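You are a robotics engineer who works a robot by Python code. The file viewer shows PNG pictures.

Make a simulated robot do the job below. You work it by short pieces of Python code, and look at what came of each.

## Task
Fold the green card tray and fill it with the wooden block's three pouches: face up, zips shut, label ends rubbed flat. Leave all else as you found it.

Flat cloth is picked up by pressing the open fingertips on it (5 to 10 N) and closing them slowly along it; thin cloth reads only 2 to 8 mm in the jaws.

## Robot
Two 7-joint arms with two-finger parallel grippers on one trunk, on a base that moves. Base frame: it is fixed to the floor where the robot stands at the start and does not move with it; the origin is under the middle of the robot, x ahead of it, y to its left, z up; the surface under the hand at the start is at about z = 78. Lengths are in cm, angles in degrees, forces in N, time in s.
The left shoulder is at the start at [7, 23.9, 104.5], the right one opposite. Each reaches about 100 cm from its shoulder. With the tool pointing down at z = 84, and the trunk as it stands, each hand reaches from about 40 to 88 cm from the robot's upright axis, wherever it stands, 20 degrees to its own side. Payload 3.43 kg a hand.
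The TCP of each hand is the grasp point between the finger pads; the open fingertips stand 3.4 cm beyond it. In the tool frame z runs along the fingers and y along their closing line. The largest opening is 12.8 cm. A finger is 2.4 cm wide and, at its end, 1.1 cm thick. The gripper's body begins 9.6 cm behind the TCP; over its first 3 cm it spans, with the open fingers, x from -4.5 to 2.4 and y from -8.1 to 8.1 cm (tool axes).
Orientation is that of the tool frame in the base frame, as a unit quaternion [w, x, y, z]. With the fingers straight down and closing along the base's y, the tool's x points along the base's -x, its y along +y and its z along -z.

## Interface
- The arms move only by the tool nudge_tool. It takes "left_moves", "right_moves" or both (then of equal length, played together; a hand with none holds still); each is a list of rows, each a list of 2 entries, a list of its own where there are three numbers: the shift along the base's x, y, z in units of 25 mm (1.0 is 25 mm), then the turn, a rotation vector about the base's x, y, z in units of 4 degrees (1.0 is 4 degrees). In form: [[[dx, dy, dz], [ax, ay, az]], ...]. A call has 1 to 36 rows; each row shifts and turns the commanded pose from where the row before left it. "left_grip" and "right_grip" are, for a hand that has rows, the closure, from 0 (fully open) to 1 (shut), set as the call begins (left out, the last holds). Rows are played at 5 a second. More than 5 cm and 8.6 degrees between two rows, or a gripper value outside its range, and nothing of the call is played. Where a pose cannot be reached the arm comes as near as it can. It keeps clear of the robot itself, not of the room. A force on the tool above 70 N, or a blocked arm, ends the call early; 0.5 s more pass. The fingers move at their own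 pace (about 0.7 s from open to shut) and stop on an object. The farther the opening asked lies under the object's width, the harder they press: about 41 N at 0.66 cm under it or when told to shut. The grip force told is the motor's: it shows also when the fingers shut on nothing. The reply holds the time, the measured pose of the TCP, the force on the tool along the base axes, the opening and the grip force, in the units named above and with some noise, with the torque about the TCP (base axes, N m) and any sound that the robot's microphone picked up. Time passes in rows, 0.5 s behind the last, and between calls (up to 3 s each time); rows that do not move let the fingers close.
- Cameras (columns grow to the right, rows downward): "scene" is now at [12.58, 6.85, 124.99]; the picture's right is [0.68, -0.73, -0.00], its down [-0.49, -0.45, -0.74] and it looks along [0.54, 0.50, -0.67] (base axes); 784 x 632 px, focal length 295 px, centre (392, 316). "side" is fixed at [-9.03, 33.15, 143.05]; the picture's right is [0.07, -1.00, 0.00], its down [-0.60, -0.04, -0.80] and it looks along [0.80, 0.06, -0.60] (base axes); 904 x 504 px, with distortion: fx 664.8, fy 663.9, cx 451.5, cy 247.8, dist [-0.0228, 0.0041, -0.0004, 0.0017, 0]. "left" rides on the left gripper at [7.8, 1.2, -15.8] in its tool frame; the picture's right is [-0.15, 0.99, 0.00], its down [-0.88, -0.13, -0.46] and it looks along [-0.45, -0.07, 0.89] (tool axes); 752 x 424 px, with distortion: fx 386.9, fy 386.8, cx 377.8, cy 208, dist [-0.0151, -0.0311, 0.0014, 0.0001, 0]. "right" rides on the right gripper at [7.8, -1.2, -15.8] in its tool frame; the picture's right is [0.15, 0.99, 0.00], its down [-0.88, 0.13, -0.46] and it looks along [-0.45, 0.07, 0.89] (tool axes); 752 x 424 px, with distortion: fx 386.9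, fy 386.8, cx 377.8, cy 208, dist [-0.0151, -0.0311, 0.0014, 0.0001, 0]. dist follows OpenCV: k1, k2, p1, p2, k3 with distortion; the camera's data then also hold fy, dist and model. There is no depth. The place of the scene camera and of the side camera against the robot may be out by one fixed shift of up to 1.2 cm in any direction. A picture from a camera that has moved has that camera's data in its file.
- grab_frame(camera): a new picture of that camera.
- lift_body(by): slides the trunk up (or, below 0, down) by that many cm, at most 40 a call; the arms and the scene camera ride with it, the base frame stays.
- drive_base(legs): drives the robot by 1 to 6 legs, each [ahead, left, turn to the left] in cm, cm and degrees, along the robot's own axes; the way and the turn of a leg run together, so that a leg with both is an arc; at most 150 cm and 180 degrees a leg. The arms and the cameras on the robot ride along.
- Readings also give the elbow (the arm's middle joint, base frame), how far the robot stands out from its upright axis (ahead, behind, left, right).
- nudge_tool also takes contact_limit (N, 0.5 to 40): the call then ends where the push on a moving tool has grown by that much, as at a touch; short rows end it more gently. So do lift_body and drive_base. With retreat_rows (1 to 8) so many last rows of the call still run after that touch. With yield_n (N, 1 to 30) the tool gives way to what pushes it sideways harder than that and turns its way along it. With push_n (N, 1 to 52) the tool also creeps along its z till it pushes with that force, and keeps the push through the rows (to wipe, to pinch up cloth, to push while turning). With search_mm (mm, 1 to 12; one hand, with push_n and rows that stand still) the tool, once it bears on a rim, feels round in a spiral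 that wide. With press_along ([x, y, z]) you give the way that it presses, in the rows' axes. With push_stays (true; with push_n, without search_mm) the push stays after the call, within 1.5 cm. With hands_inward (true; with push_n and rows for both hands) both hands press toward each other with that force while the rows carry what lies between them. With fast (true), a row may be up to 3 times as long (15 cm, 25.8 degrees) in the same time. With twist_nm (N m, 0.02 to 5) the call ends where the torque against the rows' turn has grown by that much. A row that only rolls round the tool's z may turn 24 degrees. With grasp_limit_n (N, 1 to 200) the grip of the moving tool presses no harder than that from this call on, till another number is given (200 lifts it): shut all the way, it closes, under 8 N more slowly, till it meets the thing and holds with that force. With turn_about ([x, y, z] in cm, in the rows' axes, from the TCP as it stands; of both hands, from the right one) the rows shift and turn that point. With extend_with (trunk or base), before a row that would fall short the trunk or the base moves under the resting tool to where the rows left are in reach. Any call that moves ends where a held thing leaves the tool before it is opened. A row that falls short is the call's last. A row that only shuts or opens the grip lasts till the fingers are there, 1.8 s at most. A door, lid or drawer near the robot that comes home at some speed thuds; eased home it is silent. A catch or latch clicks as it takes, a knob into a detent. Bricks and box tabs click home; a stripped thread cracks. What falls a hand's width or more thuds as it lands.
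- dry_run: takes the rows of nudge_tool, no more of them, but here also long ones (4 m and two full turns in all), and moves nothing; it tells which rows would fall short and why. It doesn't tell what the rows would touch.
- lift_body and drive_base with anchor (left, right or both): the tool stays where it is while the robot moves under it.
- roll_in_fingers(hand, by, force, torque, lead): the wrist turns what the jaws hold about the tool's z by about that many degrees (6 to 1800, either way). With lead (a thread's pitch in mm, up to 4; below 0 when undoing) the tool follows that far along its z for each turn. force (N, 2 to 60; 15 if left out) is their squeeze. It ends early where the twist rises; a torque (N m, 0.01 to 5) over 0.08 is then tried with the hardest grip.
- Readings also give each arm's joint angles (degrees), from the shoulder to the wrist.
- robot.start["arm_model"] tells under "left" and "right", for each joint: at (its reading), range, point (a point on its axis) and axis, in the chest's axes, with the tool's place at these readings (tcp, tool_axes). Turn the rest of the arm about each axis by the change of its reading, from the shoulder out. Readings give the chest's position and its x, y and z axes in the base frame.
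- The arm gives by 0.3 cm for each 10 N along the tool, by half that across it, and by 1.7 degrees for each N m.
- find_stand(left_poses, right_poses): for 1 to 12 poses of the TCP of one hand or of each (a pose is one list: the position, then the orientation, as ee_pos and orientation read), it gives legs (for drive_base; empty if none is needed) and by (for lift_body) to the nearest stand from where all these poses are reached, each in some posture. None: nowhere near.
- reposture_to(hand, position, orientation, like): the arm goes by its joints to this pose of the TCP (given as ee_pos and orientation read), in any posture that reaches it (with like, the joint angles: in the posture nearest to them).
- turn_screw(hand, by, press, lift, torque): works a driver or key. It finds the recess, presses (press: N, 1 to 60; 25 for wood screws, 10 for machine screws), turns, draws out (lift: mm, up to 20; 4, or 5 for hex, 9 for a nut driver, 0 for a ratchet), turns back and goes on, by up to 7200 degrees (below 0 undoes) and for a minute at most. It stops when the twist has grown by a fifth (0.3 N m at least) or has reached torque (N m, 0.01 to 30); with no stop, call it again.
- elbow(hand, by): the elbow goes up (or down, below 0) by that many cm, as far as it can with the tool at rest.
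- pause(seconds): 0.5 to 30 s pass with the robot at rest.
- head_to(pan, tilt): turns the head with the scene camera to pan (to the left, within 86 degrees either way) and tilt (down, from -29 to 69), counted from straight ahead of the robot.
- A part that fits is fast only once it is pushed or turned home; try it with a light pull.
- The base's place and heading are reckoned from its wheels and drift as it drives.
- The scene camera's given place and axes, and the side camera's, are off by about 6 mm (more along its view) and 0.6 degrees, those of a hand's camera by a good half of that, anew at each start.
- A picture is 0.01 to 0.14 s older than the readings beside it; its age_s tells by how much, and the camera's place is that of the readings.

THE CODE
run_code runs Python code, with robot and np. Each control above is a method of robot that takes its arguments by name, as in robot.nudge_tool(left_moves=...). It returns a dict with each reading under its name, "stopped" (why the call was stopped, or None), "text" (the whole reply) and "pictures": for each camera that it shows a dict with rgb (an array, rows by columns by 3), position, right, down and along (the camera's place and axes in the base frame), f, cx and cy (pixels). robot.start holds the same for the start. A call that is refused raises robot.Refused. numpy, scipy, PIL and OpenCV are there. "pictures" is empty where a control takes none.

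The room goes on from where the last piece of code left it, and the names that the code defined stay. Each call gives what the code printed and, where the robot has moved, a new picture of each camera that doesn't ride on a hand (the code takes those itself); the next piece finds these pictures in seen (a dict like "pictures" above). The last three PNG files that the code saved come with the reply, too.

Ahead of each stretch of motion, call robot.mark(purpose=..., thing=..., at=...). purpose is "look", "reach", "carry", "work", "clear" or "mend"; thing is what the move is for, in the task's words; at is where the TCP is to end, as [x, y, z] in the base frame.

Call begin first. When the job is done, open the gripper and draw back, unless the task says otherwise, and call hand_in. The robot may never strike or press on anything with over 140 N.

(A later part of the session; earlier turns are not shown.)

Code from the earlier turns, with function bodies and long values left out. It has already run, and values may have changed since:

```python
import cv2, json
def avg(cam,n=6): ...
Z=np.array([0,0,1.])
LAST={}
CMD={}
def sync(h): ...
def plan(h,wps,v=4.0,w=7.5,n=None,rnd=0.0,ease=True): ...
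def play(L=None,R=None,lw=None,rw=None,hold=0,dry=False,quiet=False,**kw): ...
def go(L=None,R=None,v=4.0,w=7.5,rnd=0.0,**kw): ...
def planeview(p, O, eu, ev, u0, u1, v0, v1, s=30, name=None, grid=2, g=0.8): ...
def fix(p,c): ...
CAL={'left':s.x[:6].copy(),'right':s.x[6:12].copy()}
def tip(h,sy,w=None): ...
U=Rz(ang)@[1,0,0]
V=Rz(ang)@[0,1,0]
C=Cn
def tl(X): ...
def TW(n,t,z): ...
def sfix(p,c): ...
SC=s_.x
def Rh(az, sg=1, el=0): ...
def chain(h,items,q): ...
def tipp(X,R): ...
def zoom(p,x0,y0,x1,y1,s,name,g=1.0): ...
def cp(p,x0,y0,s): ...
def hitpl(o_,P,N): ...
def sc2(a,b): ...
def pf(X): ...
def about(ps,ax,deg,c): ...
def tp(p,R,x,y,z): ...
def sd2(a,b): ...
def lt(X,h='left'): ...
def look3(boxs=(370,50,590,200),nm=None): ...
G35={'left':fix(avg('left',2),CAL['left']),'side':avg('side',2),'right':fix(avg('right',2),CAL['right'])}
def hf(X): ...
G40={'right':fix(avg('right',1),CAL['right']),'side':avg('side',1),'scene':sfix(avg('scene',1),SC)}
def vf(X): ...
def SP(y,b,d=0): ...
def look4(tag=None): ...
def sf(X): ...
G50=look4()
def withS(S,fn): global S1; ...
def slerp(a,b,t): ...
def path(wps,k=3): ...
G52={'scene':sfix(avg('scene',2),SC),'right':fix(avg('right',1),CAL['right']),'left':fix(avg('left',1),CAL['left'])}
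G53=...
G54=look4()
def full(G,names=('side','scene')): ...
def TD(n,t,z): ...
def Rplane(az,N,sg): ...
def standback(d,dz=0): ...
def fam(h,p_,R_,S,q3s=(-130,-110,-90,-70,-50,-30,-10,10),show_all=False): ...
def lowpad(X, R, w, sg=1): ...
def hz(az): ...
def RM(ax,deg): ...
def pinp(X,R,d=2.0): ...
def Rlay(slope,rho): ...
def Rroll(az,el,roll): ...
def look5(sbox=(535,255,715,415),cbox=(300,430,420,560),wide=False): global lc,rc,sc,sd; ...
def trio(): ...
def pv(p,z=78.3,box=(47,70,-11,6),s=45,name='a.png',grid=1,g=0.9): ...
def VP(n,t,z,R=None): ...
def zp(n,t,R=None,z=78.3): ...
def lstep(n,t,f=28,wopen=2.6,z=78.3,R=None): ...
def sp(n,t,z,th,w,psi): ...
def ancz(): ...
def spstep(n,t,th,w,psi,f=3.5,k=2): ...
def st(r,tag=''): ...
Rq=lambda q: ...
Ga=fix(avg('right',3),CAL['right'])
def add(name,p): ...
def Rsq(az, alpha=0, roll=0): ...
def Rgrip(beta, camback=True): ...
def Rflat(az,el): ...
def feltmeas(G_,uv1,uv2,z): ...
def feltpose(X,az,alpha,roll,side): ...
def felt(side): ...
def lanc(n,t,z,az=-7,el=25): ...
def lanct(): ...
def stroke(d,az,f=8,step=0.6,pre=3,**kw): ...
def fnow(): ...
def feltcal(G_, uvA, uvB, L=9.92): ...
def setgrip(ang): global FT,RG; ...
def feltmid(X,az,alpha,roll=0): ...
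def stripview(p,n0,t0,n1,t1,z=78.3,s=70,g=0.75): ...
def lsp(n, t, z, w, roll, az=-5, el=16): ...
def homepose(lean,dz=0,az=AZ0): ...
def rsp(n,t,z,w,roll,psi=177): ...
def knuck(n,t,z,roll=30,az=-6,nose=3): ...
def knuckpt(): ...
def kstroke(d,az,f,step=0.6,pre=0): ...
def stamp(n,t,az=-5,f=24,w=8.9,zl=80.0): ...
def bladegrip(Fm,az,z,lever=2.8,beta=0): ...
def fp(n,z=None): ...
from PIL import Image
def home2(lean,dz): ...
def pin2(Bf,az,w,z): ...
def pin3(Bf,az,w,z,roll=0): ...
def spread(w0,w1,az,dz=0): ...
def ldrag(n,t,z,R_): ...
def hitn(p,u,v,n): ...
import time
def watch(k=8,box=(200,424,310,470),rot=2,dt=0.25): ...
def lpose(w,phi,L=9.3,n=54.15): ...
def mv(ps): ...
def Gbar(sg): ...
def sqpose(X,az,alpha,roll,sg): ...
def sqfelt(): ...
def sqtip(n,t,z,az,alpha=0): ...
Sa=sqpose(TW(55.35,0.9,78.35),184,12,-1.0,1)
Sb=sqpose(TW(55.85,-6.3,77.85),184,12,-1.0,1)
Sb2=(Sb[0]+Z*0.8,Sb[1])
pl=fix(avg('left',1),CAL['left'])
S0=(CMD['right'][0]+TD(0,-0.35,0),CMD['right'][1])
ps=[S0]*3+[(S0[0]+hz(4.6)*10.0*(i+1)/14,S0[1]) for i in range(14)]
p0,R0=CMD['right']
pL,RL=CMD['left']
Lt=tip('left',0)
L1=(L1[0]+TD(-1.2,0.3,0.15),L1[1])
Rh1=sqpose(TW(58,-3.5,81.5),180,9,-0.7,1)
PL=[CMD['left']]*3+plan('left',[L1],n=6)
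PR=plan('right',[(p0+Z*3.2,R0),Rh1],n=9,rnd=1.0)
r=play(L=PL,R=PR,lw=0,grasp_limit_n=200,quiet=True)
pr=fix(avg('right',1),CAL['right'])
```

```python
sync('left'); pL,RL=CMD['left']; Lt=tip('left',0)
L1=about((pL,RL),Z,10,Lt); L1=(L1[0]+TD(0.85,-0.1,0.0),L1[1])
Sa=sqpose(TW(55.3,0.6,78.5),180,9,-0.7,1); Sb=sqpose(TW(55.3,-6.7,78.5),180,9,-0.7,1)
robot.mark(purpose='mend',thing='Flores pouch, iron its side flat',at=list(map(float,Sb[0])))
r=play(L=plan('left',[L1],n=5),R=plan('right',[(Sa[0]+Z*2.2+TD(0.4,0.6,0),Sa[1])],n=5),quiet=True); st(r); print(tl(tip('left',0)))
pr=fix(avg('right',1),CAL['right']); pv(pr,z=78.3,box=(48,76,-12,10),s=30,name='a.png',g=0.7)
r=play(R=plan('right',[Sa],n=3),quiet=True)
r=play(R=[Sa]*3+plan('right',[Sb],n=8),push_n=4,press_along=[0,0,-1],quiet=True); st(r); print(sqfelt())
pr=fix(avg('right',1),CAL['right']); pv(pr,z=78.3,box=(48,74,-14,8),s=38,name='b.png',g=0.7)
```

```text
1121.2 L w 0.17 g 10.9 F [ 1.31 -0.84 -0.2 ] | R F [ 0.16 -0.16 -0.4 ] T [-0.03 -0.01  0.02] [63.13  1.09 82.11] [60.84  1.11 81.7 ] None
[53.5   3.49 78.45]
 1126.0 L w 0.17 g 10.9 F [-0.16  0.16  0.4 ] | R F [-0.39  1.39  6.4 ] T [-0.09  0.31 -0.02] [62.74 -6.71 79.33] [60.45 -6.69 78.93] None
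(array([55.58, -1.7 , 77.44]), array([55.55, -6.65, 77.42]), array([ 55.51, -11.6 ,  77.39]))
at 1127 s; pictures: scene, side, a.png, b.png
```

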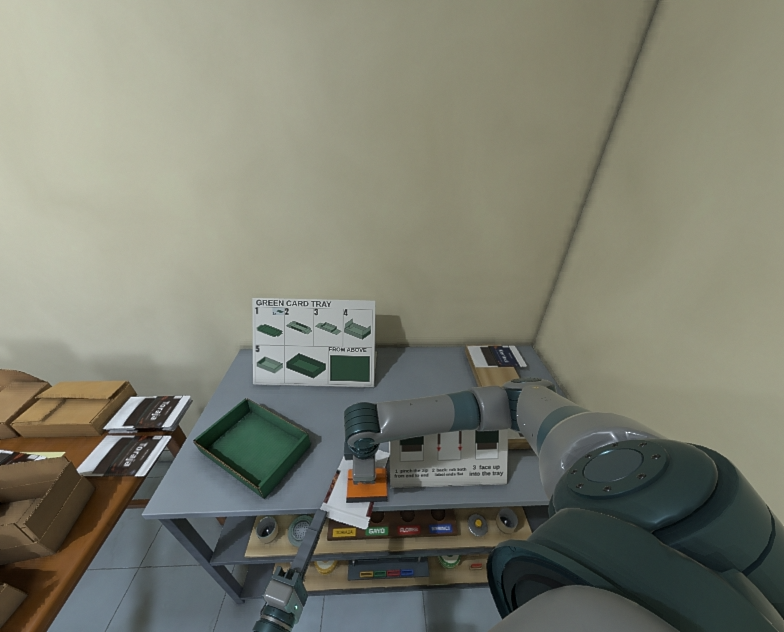

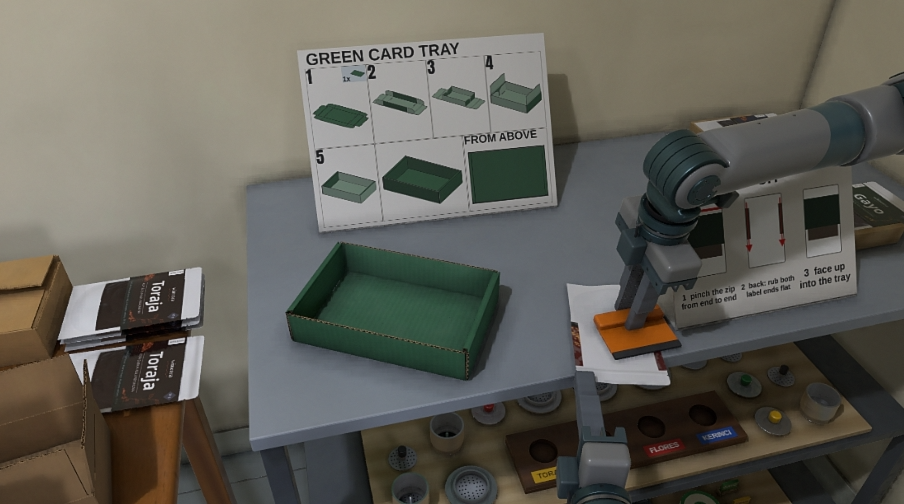

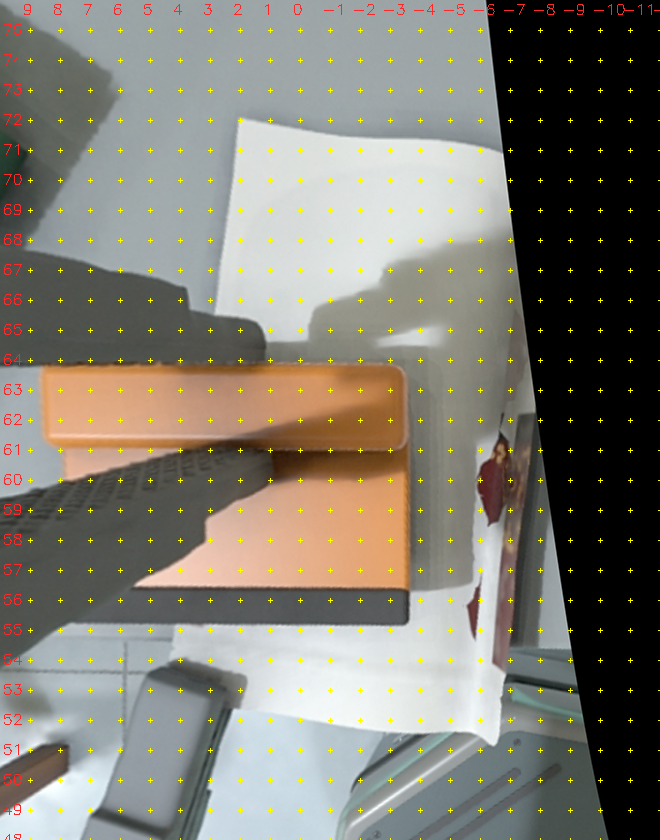

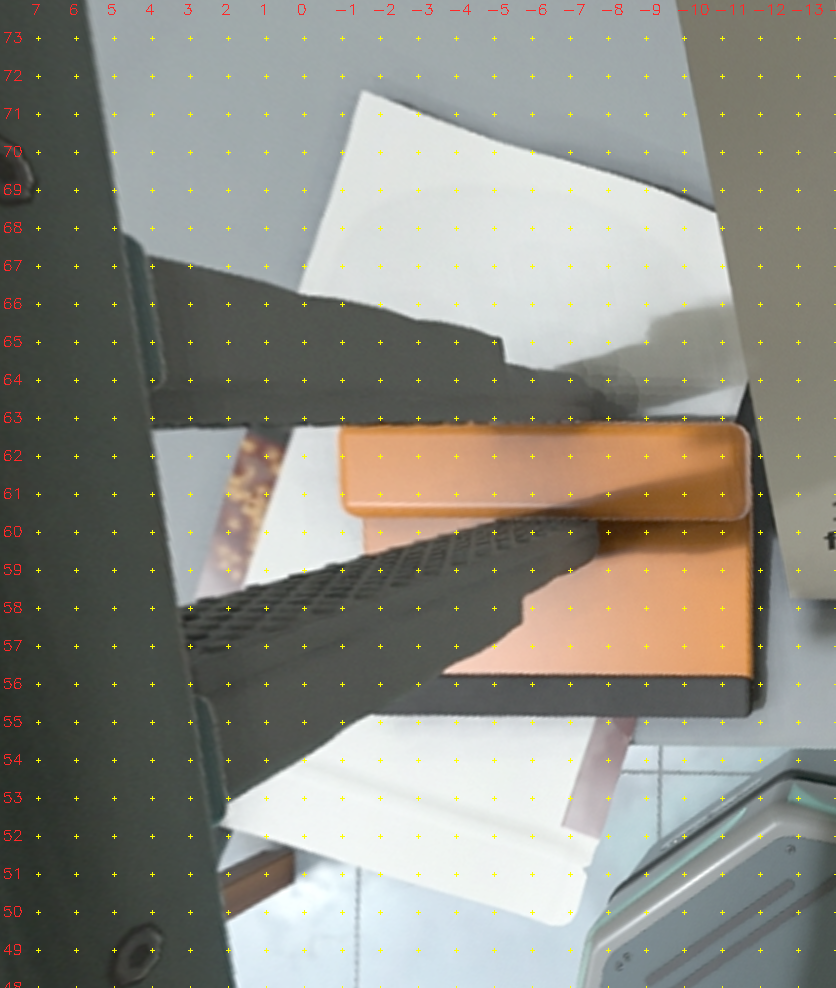

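```python
sync('left'); sync('right'); pL,RL=CMD['left']; p0,R0=CMD['right']
yaw=-17.5; RA=Rh(yaw-13,-1); Lt=TW(51.8,-6.7,78.4); LA=tipp(Lt,RA)
tgtT=TW(53.85,-6.6,78.35); LA2=tipp(tgtT,Rh(-13,-1))
play(L=plan('left',[LA,LA2]),dry=True)
robot.mark(purpose='reach',thing='Flores pouch, hold its right zip corner',at=list(map(float,LA[0])))
r=play(L=[CMD['left']]+plan('left',[LA],v=2.2),lw=1.8,quiet=True); st(r); print(tl(tip('left',0)),r['left_joint angles'])
r=play(L=[LA]*2,lw=0,grasp_limit_n=18,quiet=True); st(r)
robot.mark(purpose='carry',thing='Flores pouch, square it at the table edge',at=list(map(float,LA2[0])))
Sh=sqpose(TW(54.75,-6.6,78.9),180,9,-0.9,1)
r=play(L=[LA]*2+plan('left',[LA2],n=5),R=plan('right',[(p0+Z*1.4,R0)],n=2)+[Sh]*5,quiet=True); st(r); print(tl(tip('left',0)),sqfelt())
pr=fix(avg('right',1),CAL['right']); pv(pr,z=78.3,box=(48,74,-14,8),s=38,name='b.png',g=0.7)
```

```text
every row is in reach
 1132.3 L w 1.77 g 0.0 F [ 0.31  0.32 -0.1 ] | R F [-0.14 -1.74  8.4 ] T [-0.2   0.48  0.11] [62.73 -6.83 79.43] [60.45 -6.82 79.03] None
[51.78 -6.62 78.47] [9.8, 13.4, -70.0, 79.5, 13.4, 19.2, 91.2]
 1134.5 L w 0.18 g 17.7 F [ 0.92 -0.4  -0.1 ] | R F [ 0.29 -0.09  1.3 ] T [-0.02  0.1   0.03] [62.73 -6.83 79.43] [60.44 -6.82 79.04] None
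 1136.5 L w 0.17 g 18.2 F [ 0.6   0.23 -0.7 ] | R F [-0.34 -0.73 -0.9 ] T [-0.02  0.02  0.  ] [61.99 -6.75 80.62] [59.7  -6.75 80.25] None
[53.93 -6.63 78.33] (array([54.76, -1.8 , 78.87]), array([54.78, -6.75, 78.8 ]), array([ 54.8 , -11.7 ,  78.72]))
at 1137 s; pictures: scene, side, b.png
```

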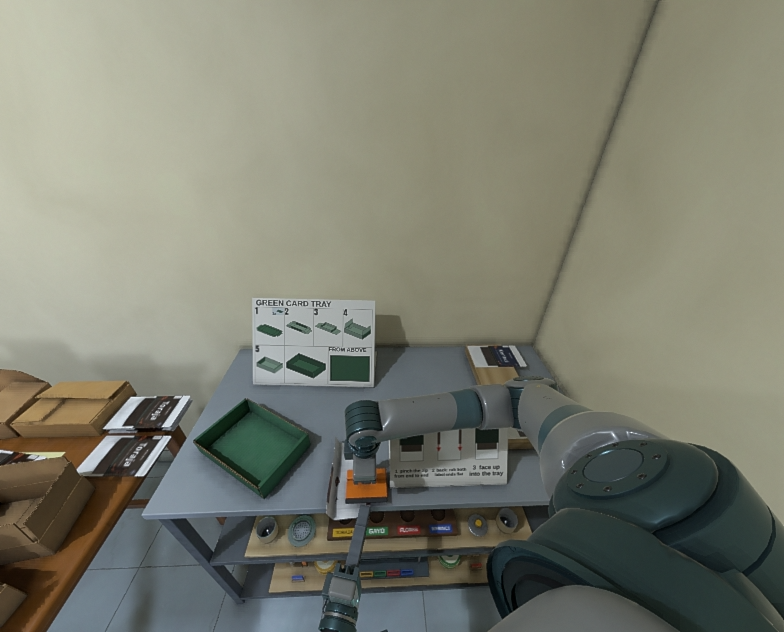

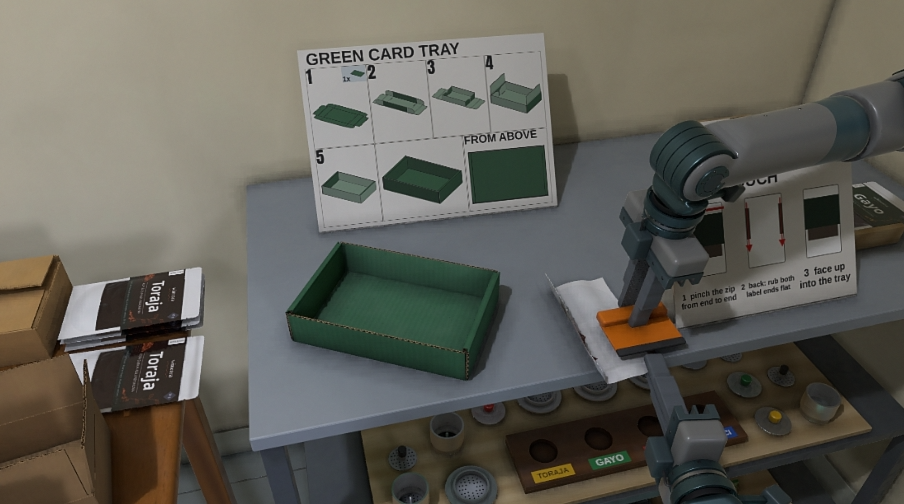

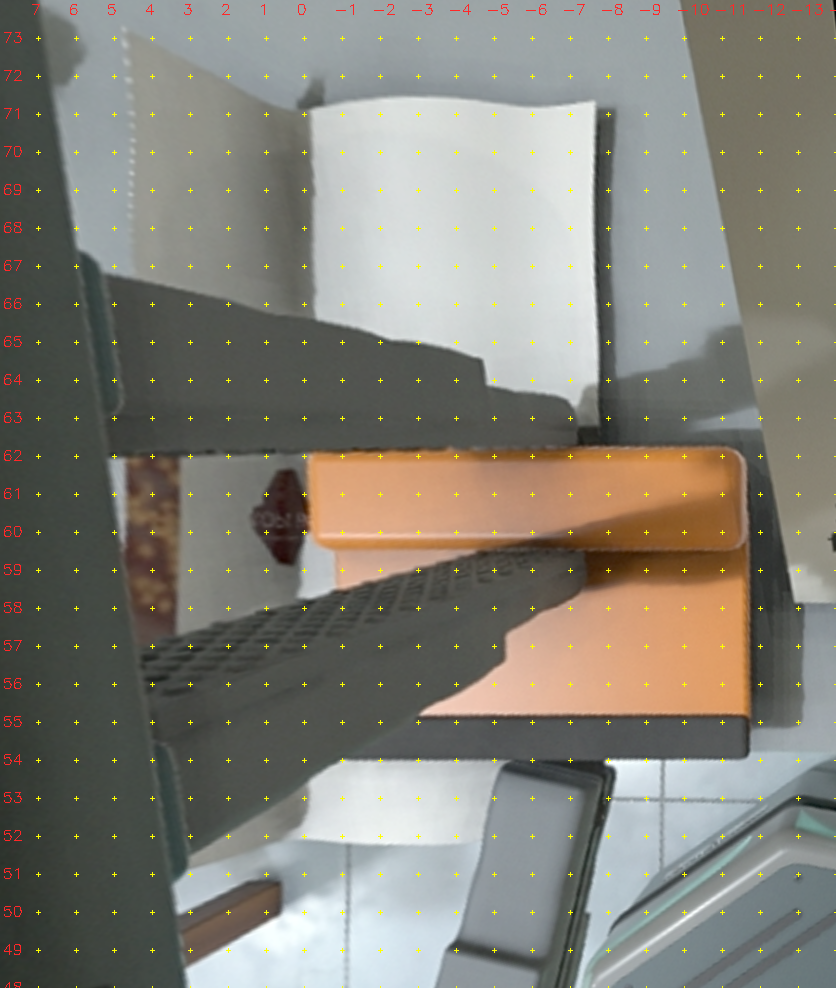

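```python
S0=(Sh[0]+TD(0.1,0.1,-0.9),Sh[1])
robot.mark(purpose='work',thing='label end, rub it flat',at=list(map(float,S0[0]+hz(0)*10)))
r=play(R=[S0],quiet=True); st(r)
ps=[S0]*4+[(S0[0]+hz(0.3)*9.8*(i+1)/14,S0[1]) for i in range(14)]
r=play(R=ps,push_n=12,press_along=[0,0,-1],quiet=True); st(r); print(sqfelt(),tl(tip('left',0)))
pr=fix(avg('right',1),CAL['right']); pv(pr,z=78.3,box=(50,74,-12,7),s=42,name='b.png',g=0.7)
```

```text
1138.1 L w 0.17 g 17.7 F [ 0.54 -0.28  0.3 ] | R F [ 0.53  0.35 -0.1 ] T [-0.03  0.03 -0.01] [62.   -6.7  79.55] [59.71 -6.7  79.18] None
 1142.5 L w 0.17 g 17.7 F [-0.67  0.21  0.5 ] | R F [-1.74  0.46 14.  ] T [-0.11  0.75 -0.02] [71.75 -6.51 79.15] [69.42 -6.52 78.83] None
(array([64.46, -1.56, 77.58]), array([64.48, -6.51, 77.49]), array([ 64.5 , -11.46,  77.4 ])) [53.92 -6.63 78.37]
at 1143 s; pictures: scene, side, b.png
```

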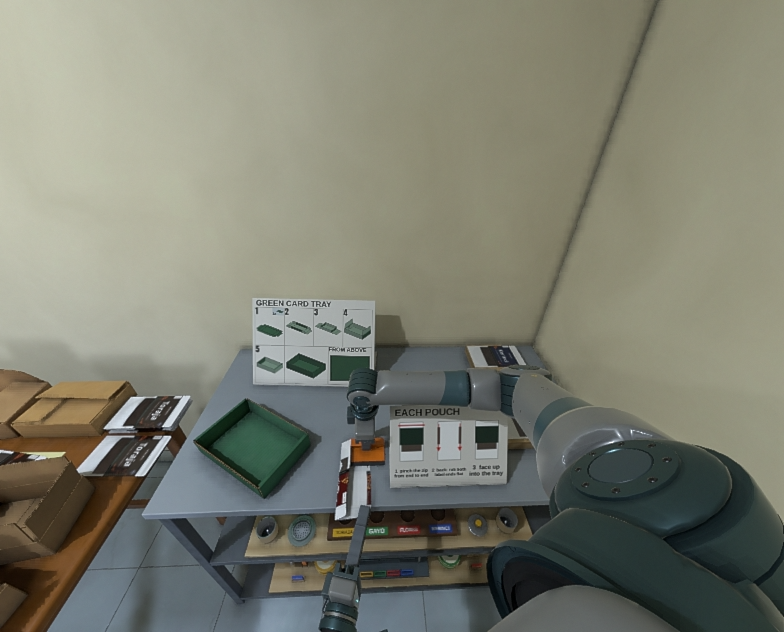

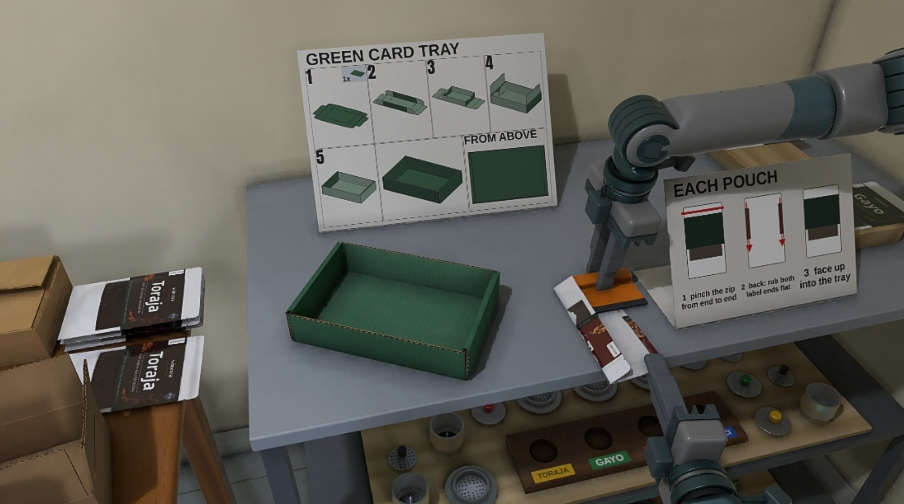

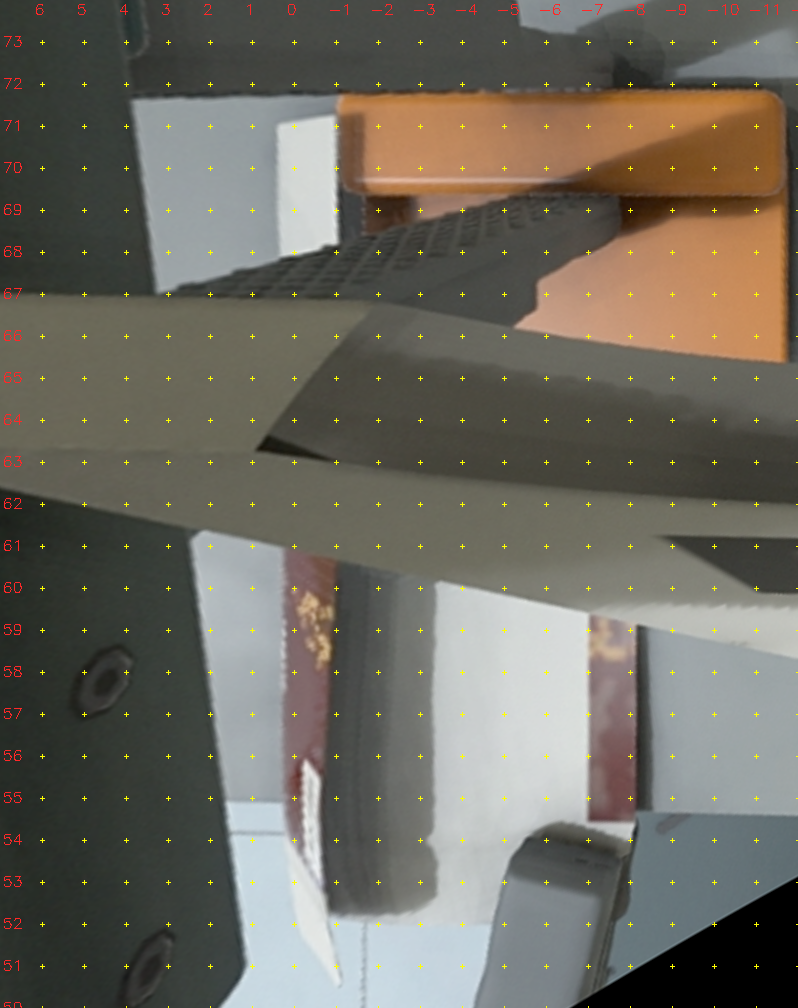

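```python
sync('right'); p0,R0=CMD['right']
R1=about((p0,R0),hz(0),-1.0,p0); R1=(R1[0]+TD(0,5.6,0),R1[1])
robot.mark(purpose='mend',thing='Flores pouch, iron its side flat',at=list(map(float,R1[0])))
r=play(R=plan('right',[R1],n=8),push_n=8,press_along=[0,0,-1],quiet=True); st(r); print(sqfelt())
p0,R0=CMD['right']
r=play(R=[(p0+Z*0.75+TD(0,-0.5,0),R0)],quiet=True); st(r); print(sqfelt())
pr=fix(avg('right',1),CAL['right']); pv(pr,z=78.3,box=(48,74,-11,8),s=38,name='b.png',g=0.7)
```

```text
1145.5 L w 0.17 g 18.2 F [-0.25 -0.45 -0.5 ] | R F [-0.32 -2.31  3.3 ] T [-0.07  0.23  0.07] [71.94 -1.06 79.26] [69.62 -1.06 78.91] None
(array([64.69,  3.88, 77.5 ]), array([64.7 , -1.07, 77.51]), array([64.7 , -6.02, 77.52]))
 1146.4 L w 0.17 g 17.3 F [ 0.35 -0.22  0.1 ] | R F [-0.54  0.59 -0.2 ] T [-0.02  0.03  0.02] [71.96 -1.52 79.78] [69.64 -1.52 79.41] None
(array([64.75,  3.44, 77.95]), array([64.74, -1.51, 77.96]), array([64.73, -6.46, 77.97]))
at 1146 s; pictures: scene, side, b.png
```

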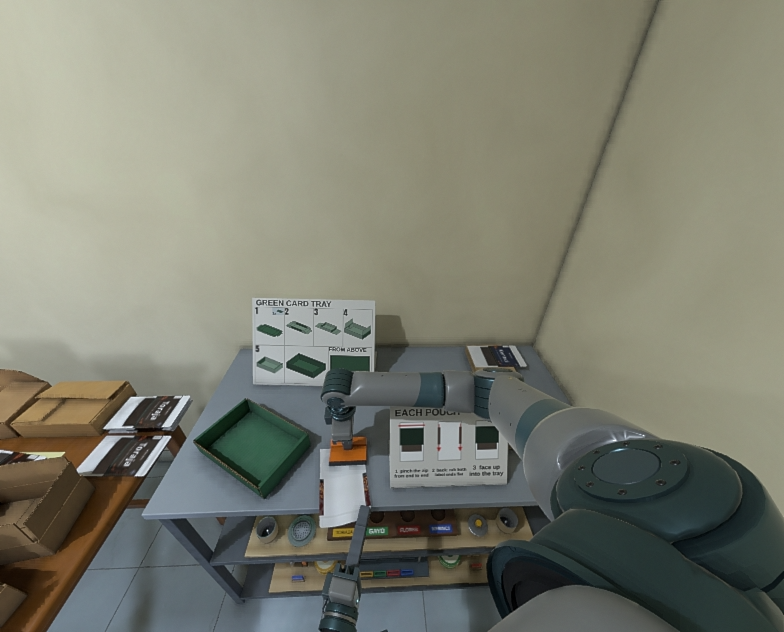

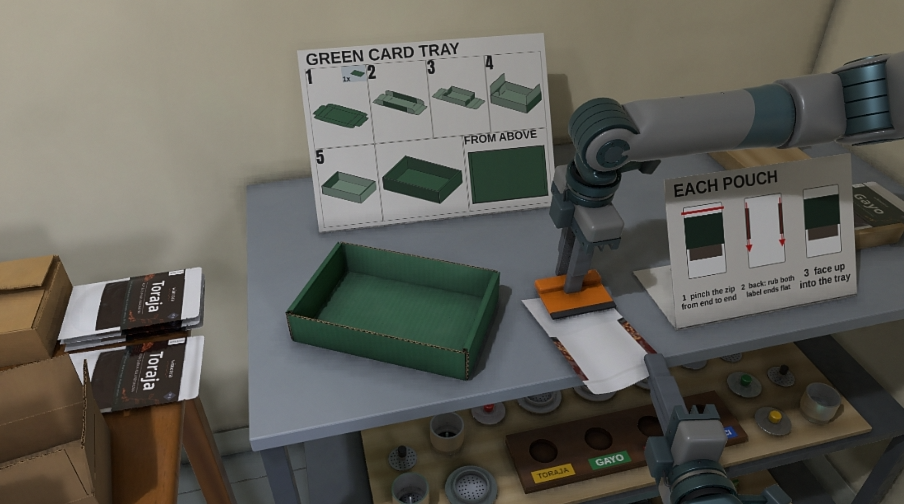

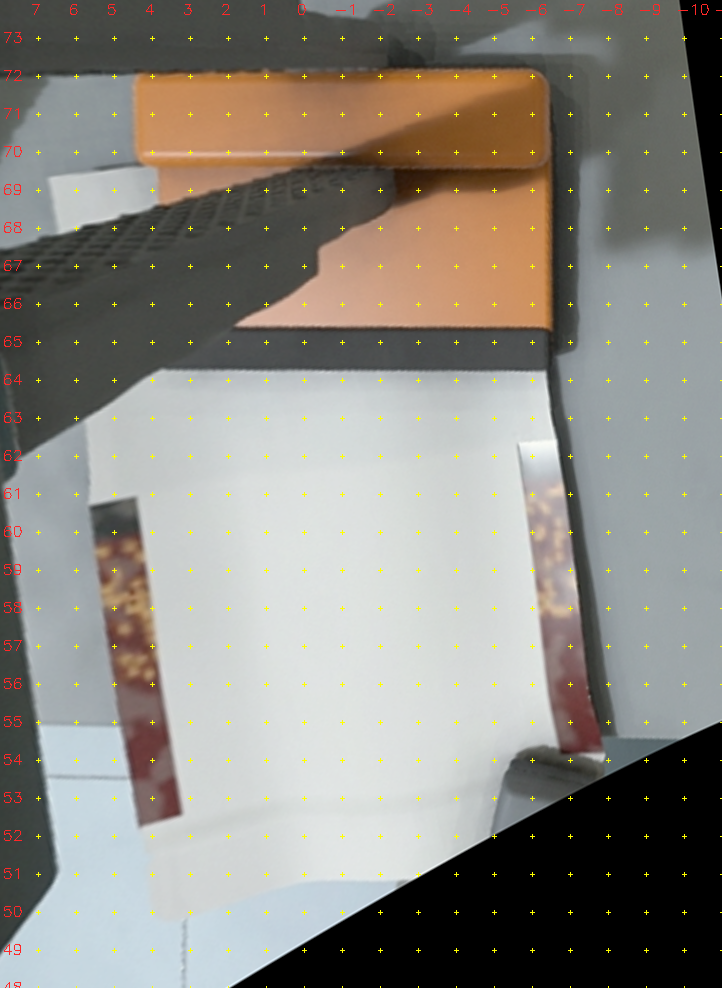

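```python
Gn=fix(avg('right',4),CAL['right'])
ims=[pv(p,z=78.3,box=(49,68,-10,7),s=40,name=None,grid=0,g=0.75) for p in (Ga,Gn)]
Image.fromarray(np.hstack(ims)).save('a.png')
```

```text
at 1146 s; pictures: a.png
```

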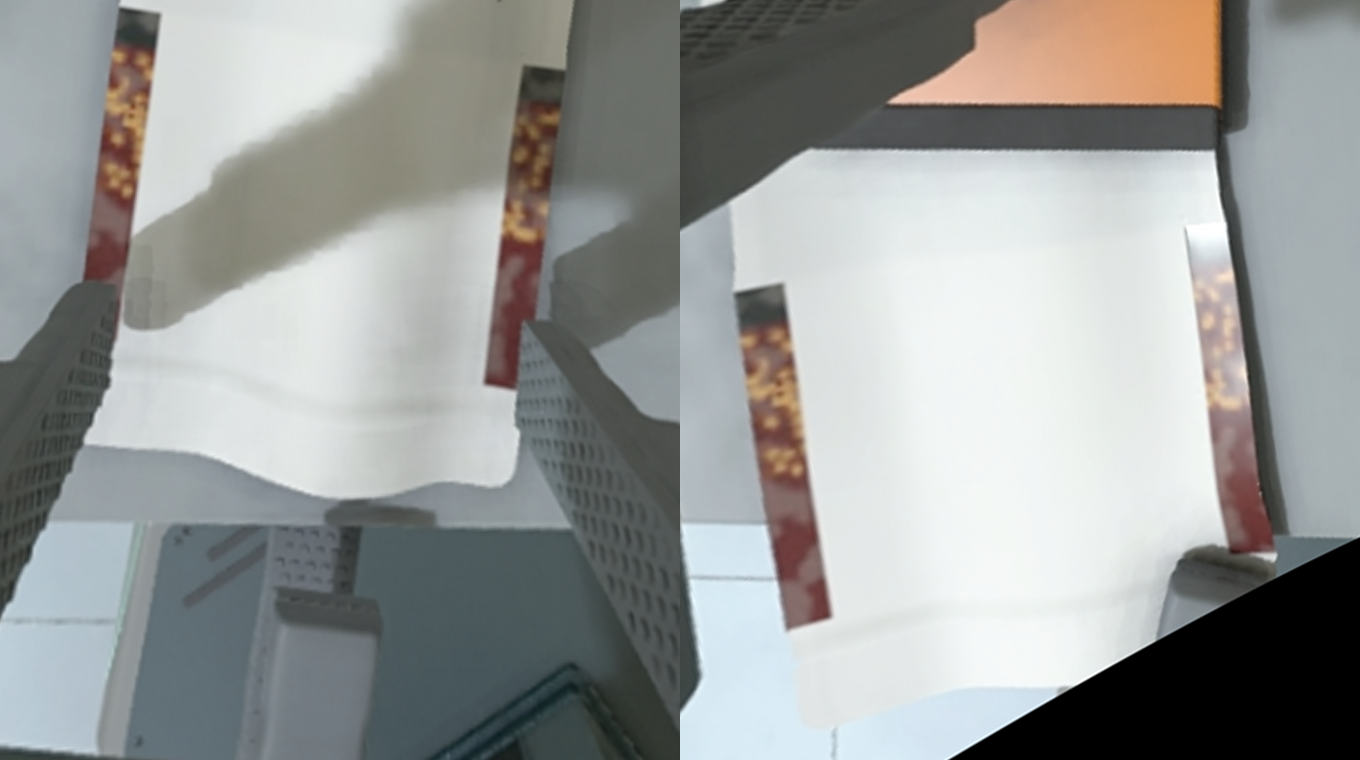

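```python
sel=[('G52r',G52['right']),('G53r',G53['right']),('G54r',G54['right']),('G50r',G50['right']),('G40r',G40['right']),('G35l',G35['left'])]
ims=[]
for nm,p in sel:
    im=(255*(p['rgb']/255.)**0.75).astype(np.uint8).copy(); cv2.putText(im,nm,(10,30),0,1,(255,0,0),2); ims.append(im)
Image.fromarray(np.vstack([np.hstack(ims[i:i+2]) for i in (0,2,4)])).save('a.png')
```

```text
at 1146 s; pictures: a.png
```

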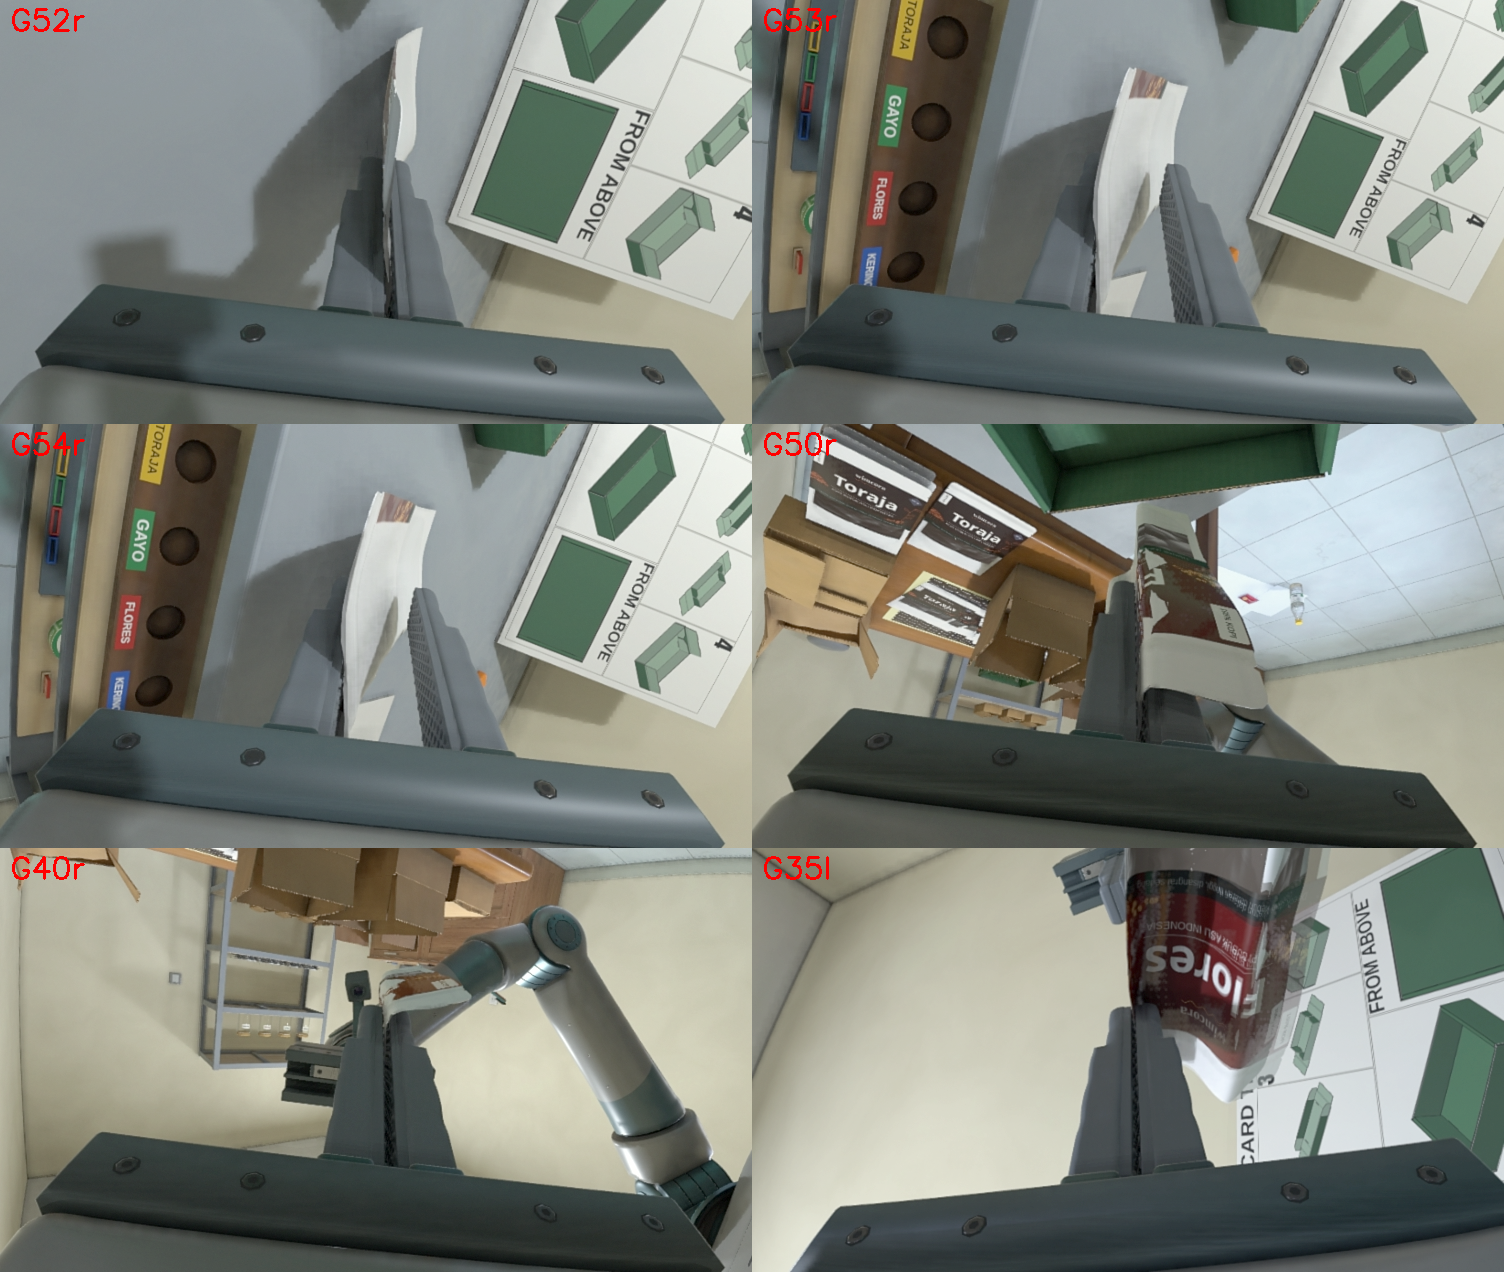

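```python
print(tl(C),tl(U),tl(V))
sc=sfix(avg('scene',3),SC)
im=planeview(sc,np.array([C[0],C[1],83.6]),U,V,-16,16,-12,12,s=28,name='a.png',grid=2,g=0.7)
def Rf(az,el,roll): R_=Rh(az,-1,el); return RM(R_[:,2],-roll)@R_
def TU(u,v,z): return np.array([C[0],C[1],z])+U*u+V*v
def carry_wps(P0,az0):
    return [tipp(P0+TD(0,0,9),Rf(az0,18,0)),tipp(TW(56,1,97),Rf(az0+8,42,30)),tipp(TW(61,9,101),Rf(25,55,95)),tipp(TU(-1,0,99),Rf(50,60,165)),tipp(TU(0.3,0,93),Rf(58.4,56,180)),
            tipp(TU(-1.5,0,88),Rf(58.4,52,180)),tipp(TU(-4.3,0,83.5),Rf(58.4,50,180)),tipp(TU(-5.3,0,80.5),Rf(58.4,50,180))]
P0=TW(54.1,-1.7,78.4); wl=carry_wps(P0,-3); st0=tipp(P0,Rh(-3,-1))
chain('left',path([st0]+wl,2),np.array(LAST['left_joint angles']))
PL=plan('left',[st0]+wl,w=8.2,rnd=2); print(len(PL)); play(L=PL,dry=True)
```

```text
[70.18 24.26 78.  ] [ 0.85 -0.52  0.  ] [0.52 0.85 0.  ]
0.1      [-16.  -5. -38.  96.  -3.  -6.  80.] e 0.00 mg 17 elbow [-6.  2. 92.] wrist [28. -0. 87.]
0.2      [-13.  -3. -44. 110. -16. -30.  95.] e 0.00 mg 19 elbow [-5.  3. 92.] wrist [28. -0. 96.]
1.1      [ -1.  -3. -53. 118. -22. -63. 124.] e 0.00 mg 19 elbow [ 2.  8. 91.] wrist [ 32.  -1. 105.]
1.2      [ 20.  -4. -61. 122. -10. -94. 151.] e 0.00 mg 18 elbow [15. 15. 94.] wrist [ 36.  -1. 115.]
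2.1      [  9. -22. -43. 116. -27. -96. 164.] e 0.02 mg 0 elbow [16.  1. 96.] wrist [ 41.  -0. 119.]
2.2      [ 11. -22. -25. 121. -16. -99. 171.] e 13.01 mg 0 elbow [17.  3. 96.] wrist [ 40.  11. 120.]
3.1      [  7. -22.   2. 110.  13. -67. 171.] e 28.62 mg 0 elbow [14.  3. 95.] wrist [ 38.  24. 106.]
3.2      [ 40. -22. -23.  79. 158. 102. 113.] e 0.02 mg 0 elbow [ 31.  13. 106.] wrist [ 61.  14. 122.]
4.1      [ 39. -22. -26.  75. 156.  98. 127.] e 0.01 mg 0 elbow [ 30.  12. 105.] wrist [ 61.  13. 119.]
4.2      [ 39. -22. -29.  70. 154.  94. 143.] e 0.01 mg 0 elbow [ 30.  12. 105.] wrist [ 63.  11. 115.]
5.1      [ 36. -20. -31.  70. 153.  91. 145.] e 0.01 mg 2 elbow [ 29.  12. 104.] wrist [ 61.  11. 112.]
5.2      [ 34. -18. -33.  70. 152.  88. 147.] e 0.01 mg 4 elbow [ 27.  13. 102.] wrist [ 60.  11. 109.]
6.1      [ 31. -16. -34.  71. 152.  86. 148.] e 0.01 mg 6 elbow [ 26.  13. 101.] wrist [ 59.  11. 107.]
6.2      [ 29. -15. -35.  72. 151.  83. 150.] e 0.01 mg 7 elbow [24. 13. 99.] wrist [ 57.  12. 104.]
7.1      [ 28. -14. -35.  71. 151.  82. 150.] e 0.01 mg 8 elbow [23. 13. 99.] wrist [ 57.  12. 103.]
7.2      [ 27. -14. -34.  70. 150.  80. 151.] e 0.01 mg 8 elbow [23. 13. 99.] wrist [ 57.  12. 101.]
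37
Traceback (most recent call last):
  File "code372", line 11, in <module>
    PL=plan('left',[st0]+wl,w=8.2,rnd=2); print(len(PL)); play(L=PL,dry=True)
                                                          ~~~~^^^^^^^^^^^^^^^
  File "code10", line 49, in play
    print(robot.dry_run(**a)['text']); return
          ~~~~~~~~~~~~~^^^^^
Refused: the rows must be a list of 1 to 36 entries
at 1146 s; pictures: a.png
```

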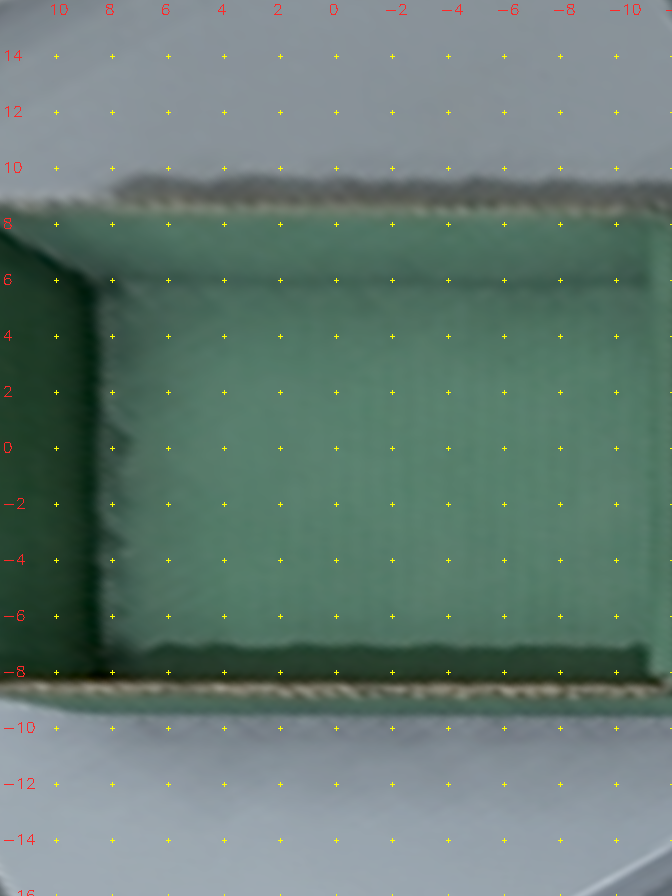

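```python
im=planeview(sc,np.array([C[0],C[1],83.6]),V,-U,-16,16,-12,12,s=28,name='a.png',grid=2,g=0.7)
def Rf(az,el,roll): R_=Rh(az,-1,el); return RM(R_[:,2],roll)@R_
def TU(l,s,z): return np.array([C[0],C[1],z])+V*l-U*s     # l along the tray, s to its left
def carry_wps(P0,az0):
    return [tipp(P0+TD(0,0,9),Rf(az0,15,0)),tipp(TW(56,2,97),Rf(az0+8,35,30)),tipp(TW(61,11,101),Rf(22,48,95)),tipp(TU(-1,0,99),Rf(48,56,165)),tipp(TU(0.3,0,93),Rf(58.4,55,180)),
            tipp(TU(-1.5,0,88),Rf(58.4,52,180)),tipp(TU(-4.3,0,83.5),Rf(58.4,50,180)),tipp(TU(-5.3,0,80.5),Rf(58.4,50,180))]
wl=carry_wps(P0,-3)
chain('left',path([st0]+wl,2),np.array(LAST['left_joint angles']))
PL=plan('left',[st0]+wl,v=12,w=20,rnd=2); print(len(PL)); play(L=PL,dry=True)
```

```text
0.1      [-16.  -4. -38.  95.   2.  -3.  76.] e 0.00 mg 18 elbow [-6.  2. 92.] wrist [27. -0. 86.]
0.2      [-14.  -3. -42. 108. -15. -25.  93.] e 0.00 mg 19 elbow [-6.  3. 92.] wrist [28. -0. 94.]
1.1      [ -4.  -2. -49. 118. -18. -54.  89.] e 0.00 mg 20 elbow [ 0.  7. 91.] wrist [ 31.   0. 104.]
1.2      [ 13.  -3. -58. 123. -16. -83.  87.] e 0.00 mg 19 elbow [10. 14. 93.] wrist [ 34.   0. 112.]
2.1      [ 26.  -3. -57. 120.  -6. -98.  65.] e 0.00 mg 16 elbow [18. 19. 97.] wrist [ 39.   3. 117.]
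2.2      [ 70.   6. -91. 113.  28. -96.  85.] e 0.00 mg 18 elbow [ 31.  35. 119.] wrist [ 44.   4. 121.]
3.1      [ 77.   6. -94.  99.  41. -88.  55.] e 0.00 mg 26 elbow [ 32.  36. 124.] wrist [ 52.   9. 122.]
3.2      [ 82.   2. -99.  82.  49. -84.  24.] e 0.00 mg 24 elbow [ 34.  34. 128.] wrist [ 60.  12. 121.]
4.1      [  80.   -1. -101.   76.   49.  -83.   21.] e 0.00 mg 21 elbow [ 35.  32. 126.] wrist [ 61.  12. 118.]
4.2      [  76.   -3. -100.   70.   45.  -84.   15.] e 0.00 mg 19 elbow [ 35.  30. 123.] wrist [ 62.  11. 115.]
5.1      [ 71.  -3. -98.  70.  39. -86.  15.] e 0.00 mg 19 elbow [ 35.  29. 120.] wrist [ 61.  10. 112.]
5.2      [ 67.  -4. -95.  69.  32. -87.  15.] e 0.00 mg 18 elbow [ 34.  28. 117.] wrist [ 61.   9. 109.]
6.1      [ 62.  -5. -93.  68.  26. -88.  14.] e 0.00 mg 17 elbow [ 33.  27. 114.] wrist [ 60.   7. 107.]
6.2      [ 59.  -6. -92.  67.  21. -88.  14.] e 0.00 mg 16 elbow [ 32.  25. 112.] wrist [ 59.   6. 104.]
7.1      [ 56.  -6. -91.  66.  19. -87.  14.] e 0.00 mg 16 elbow [ 32.  25. 111.] wrist [ 59.   5. 103.]
7.2      [ 55.  -7. -91.  64.  17. -86.  14.] e 0.00 mg 15 elbow [ 31.  24. 110.] wrist [ 58.   5. 101.]
11
every row is in reach
at 1146 s; pictures: scene, side, a.png
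```

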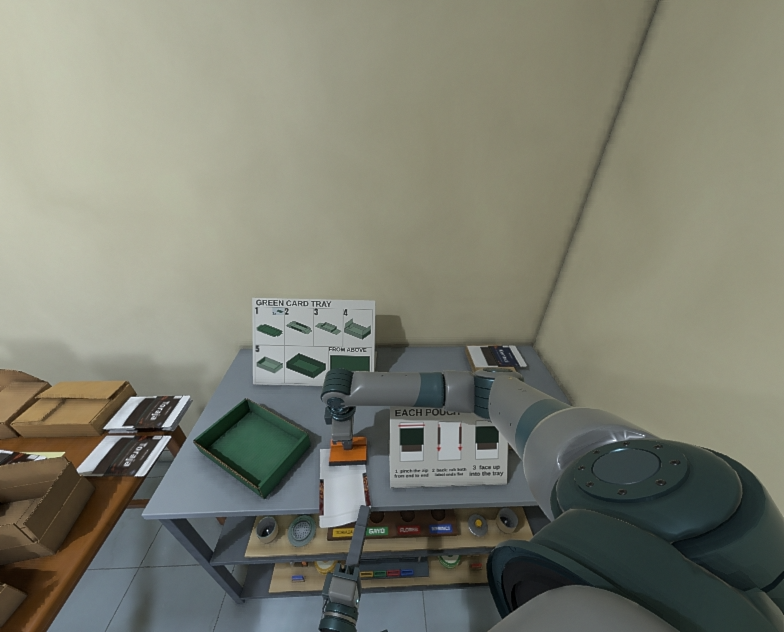

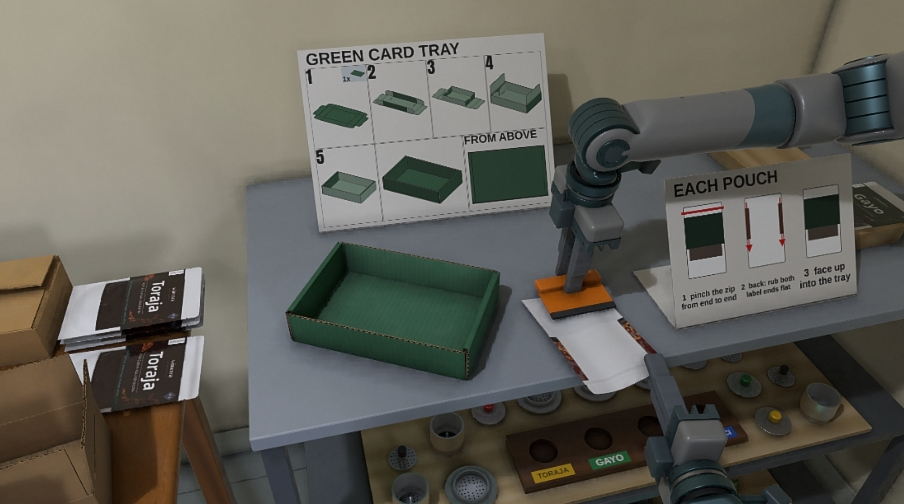

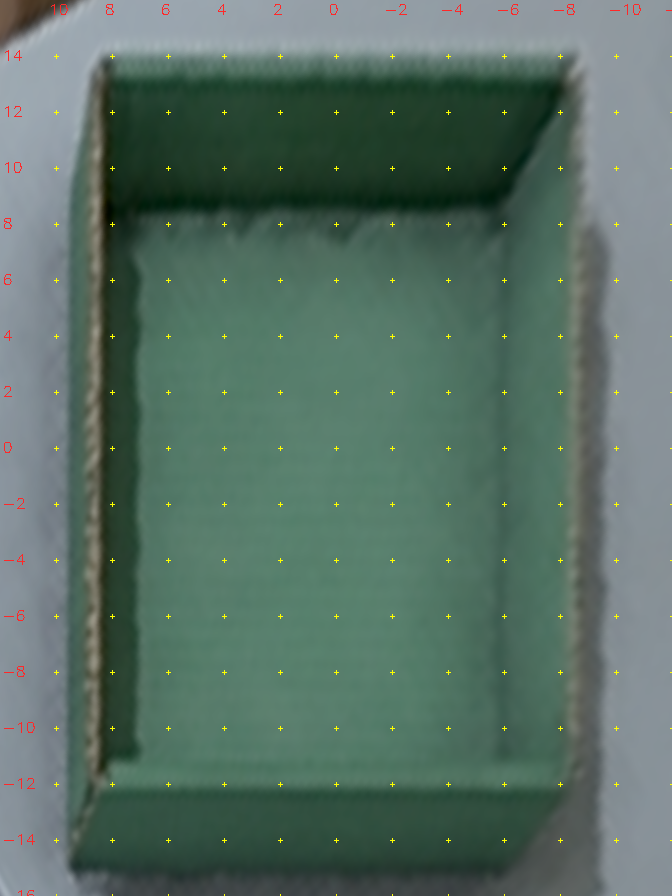

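```python
C=np.array(C)+V*0.9
sync('left'); sync('right'); pL,RL=CMD['left']; Lt=tip('left',0)
L1=about((pL,RL),Z,-5,Lt); L1=(L1[0]+TD(-1.6,0,0),L1[1])
P0=TW(54.0,-1.1,78.4); Lc=tipp(P0,Rh(-3,-1))
robot.mark(purpose='reach',thing='Flores pouch, take it by the zip band',at=list(map(float,Lc[0])))
r=play(L=plan('left',[L1],n=3),quiet=True); st(r)
r=play(L=[L1]+plan('left',[Lc],n=4),lw=1.9,quiet=True); st(r); print(tl(tip('left',0)),r['left_joint angles'])
r=play(L=[Lc]*2,lw=0,grasp_limit_n=4,quiet=True); st(r)
p0,R0=CMD['right']
r=play(R=plan('right',[(p0+Z*4.5+TD(3,0,0),R0)],n=3),quiet=True); st(r)
def watchc(cam,k,box,dt=0.3,s=2.0,name='a.png',rot=0):
    ims=[]
    for i in range(k):
        p=robot.grab_frame(camera=cam)['pictures'][cam]
        im=np.rot90((255*(p['rgb']/255.)**0.75).astype(np.uint8),rot)[box[1]:box[3],box[0]:box[2]]
        ims.append(cv2.resize(im,None,fx=s,fy=s,interpolation=cv2.INTER_CUBIC)); time.sleep(dt)
    h=k//2; Image.fromarray(np.vstack([np.hstack(ims[:h]),np.hstack(ims[h:])])).save(name)
watchc('side',6,(510,270,690,420),s=2.5)
```

```text
1147.4 L w 0.17 g 17.8 F [-1.37  0.65  0.  ] | R F [-0.63 -0.01 -0.1 ] T [ 0.02 -0.01  0.01] [71.99 -1.51 79.82] [69.67 -1.51 79.45] None
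 1149.4 L w 1.85 g 0.1 F [-0.32  0.63  0.6 ] | R F [0.18 0.89 0.1 ] T [ 0.   -0.03 -0.01] [71.99 -1.53 79.8 ] [69.67 -1.53 79.43] None
[54.08 -1.03 78.33] [-10.1, -1.4, -42.3, 78.9, 12.2, 18.7, 70.5]
 1151.7 L w 0.21 g 5.5 F [-0.48  0.47  0.2 ] | R F [-0.19  0.38 -0.9 ] T [0.02 0.   0.05] [71.98 -1.54 79.8 ] [69.66 -1.54 79.43] None
 1153.1 L w 0.19 g 5.7 F [ 0.41 -0.34 -0.3 ] | R F [-0.1   0.03 -0.1 ] T [0.   0.01 0.01] [74.88 -1.47 84.13] [72.56 -1.47 83.76] None
at 1153 s; pictures: scene, side, a.png
```

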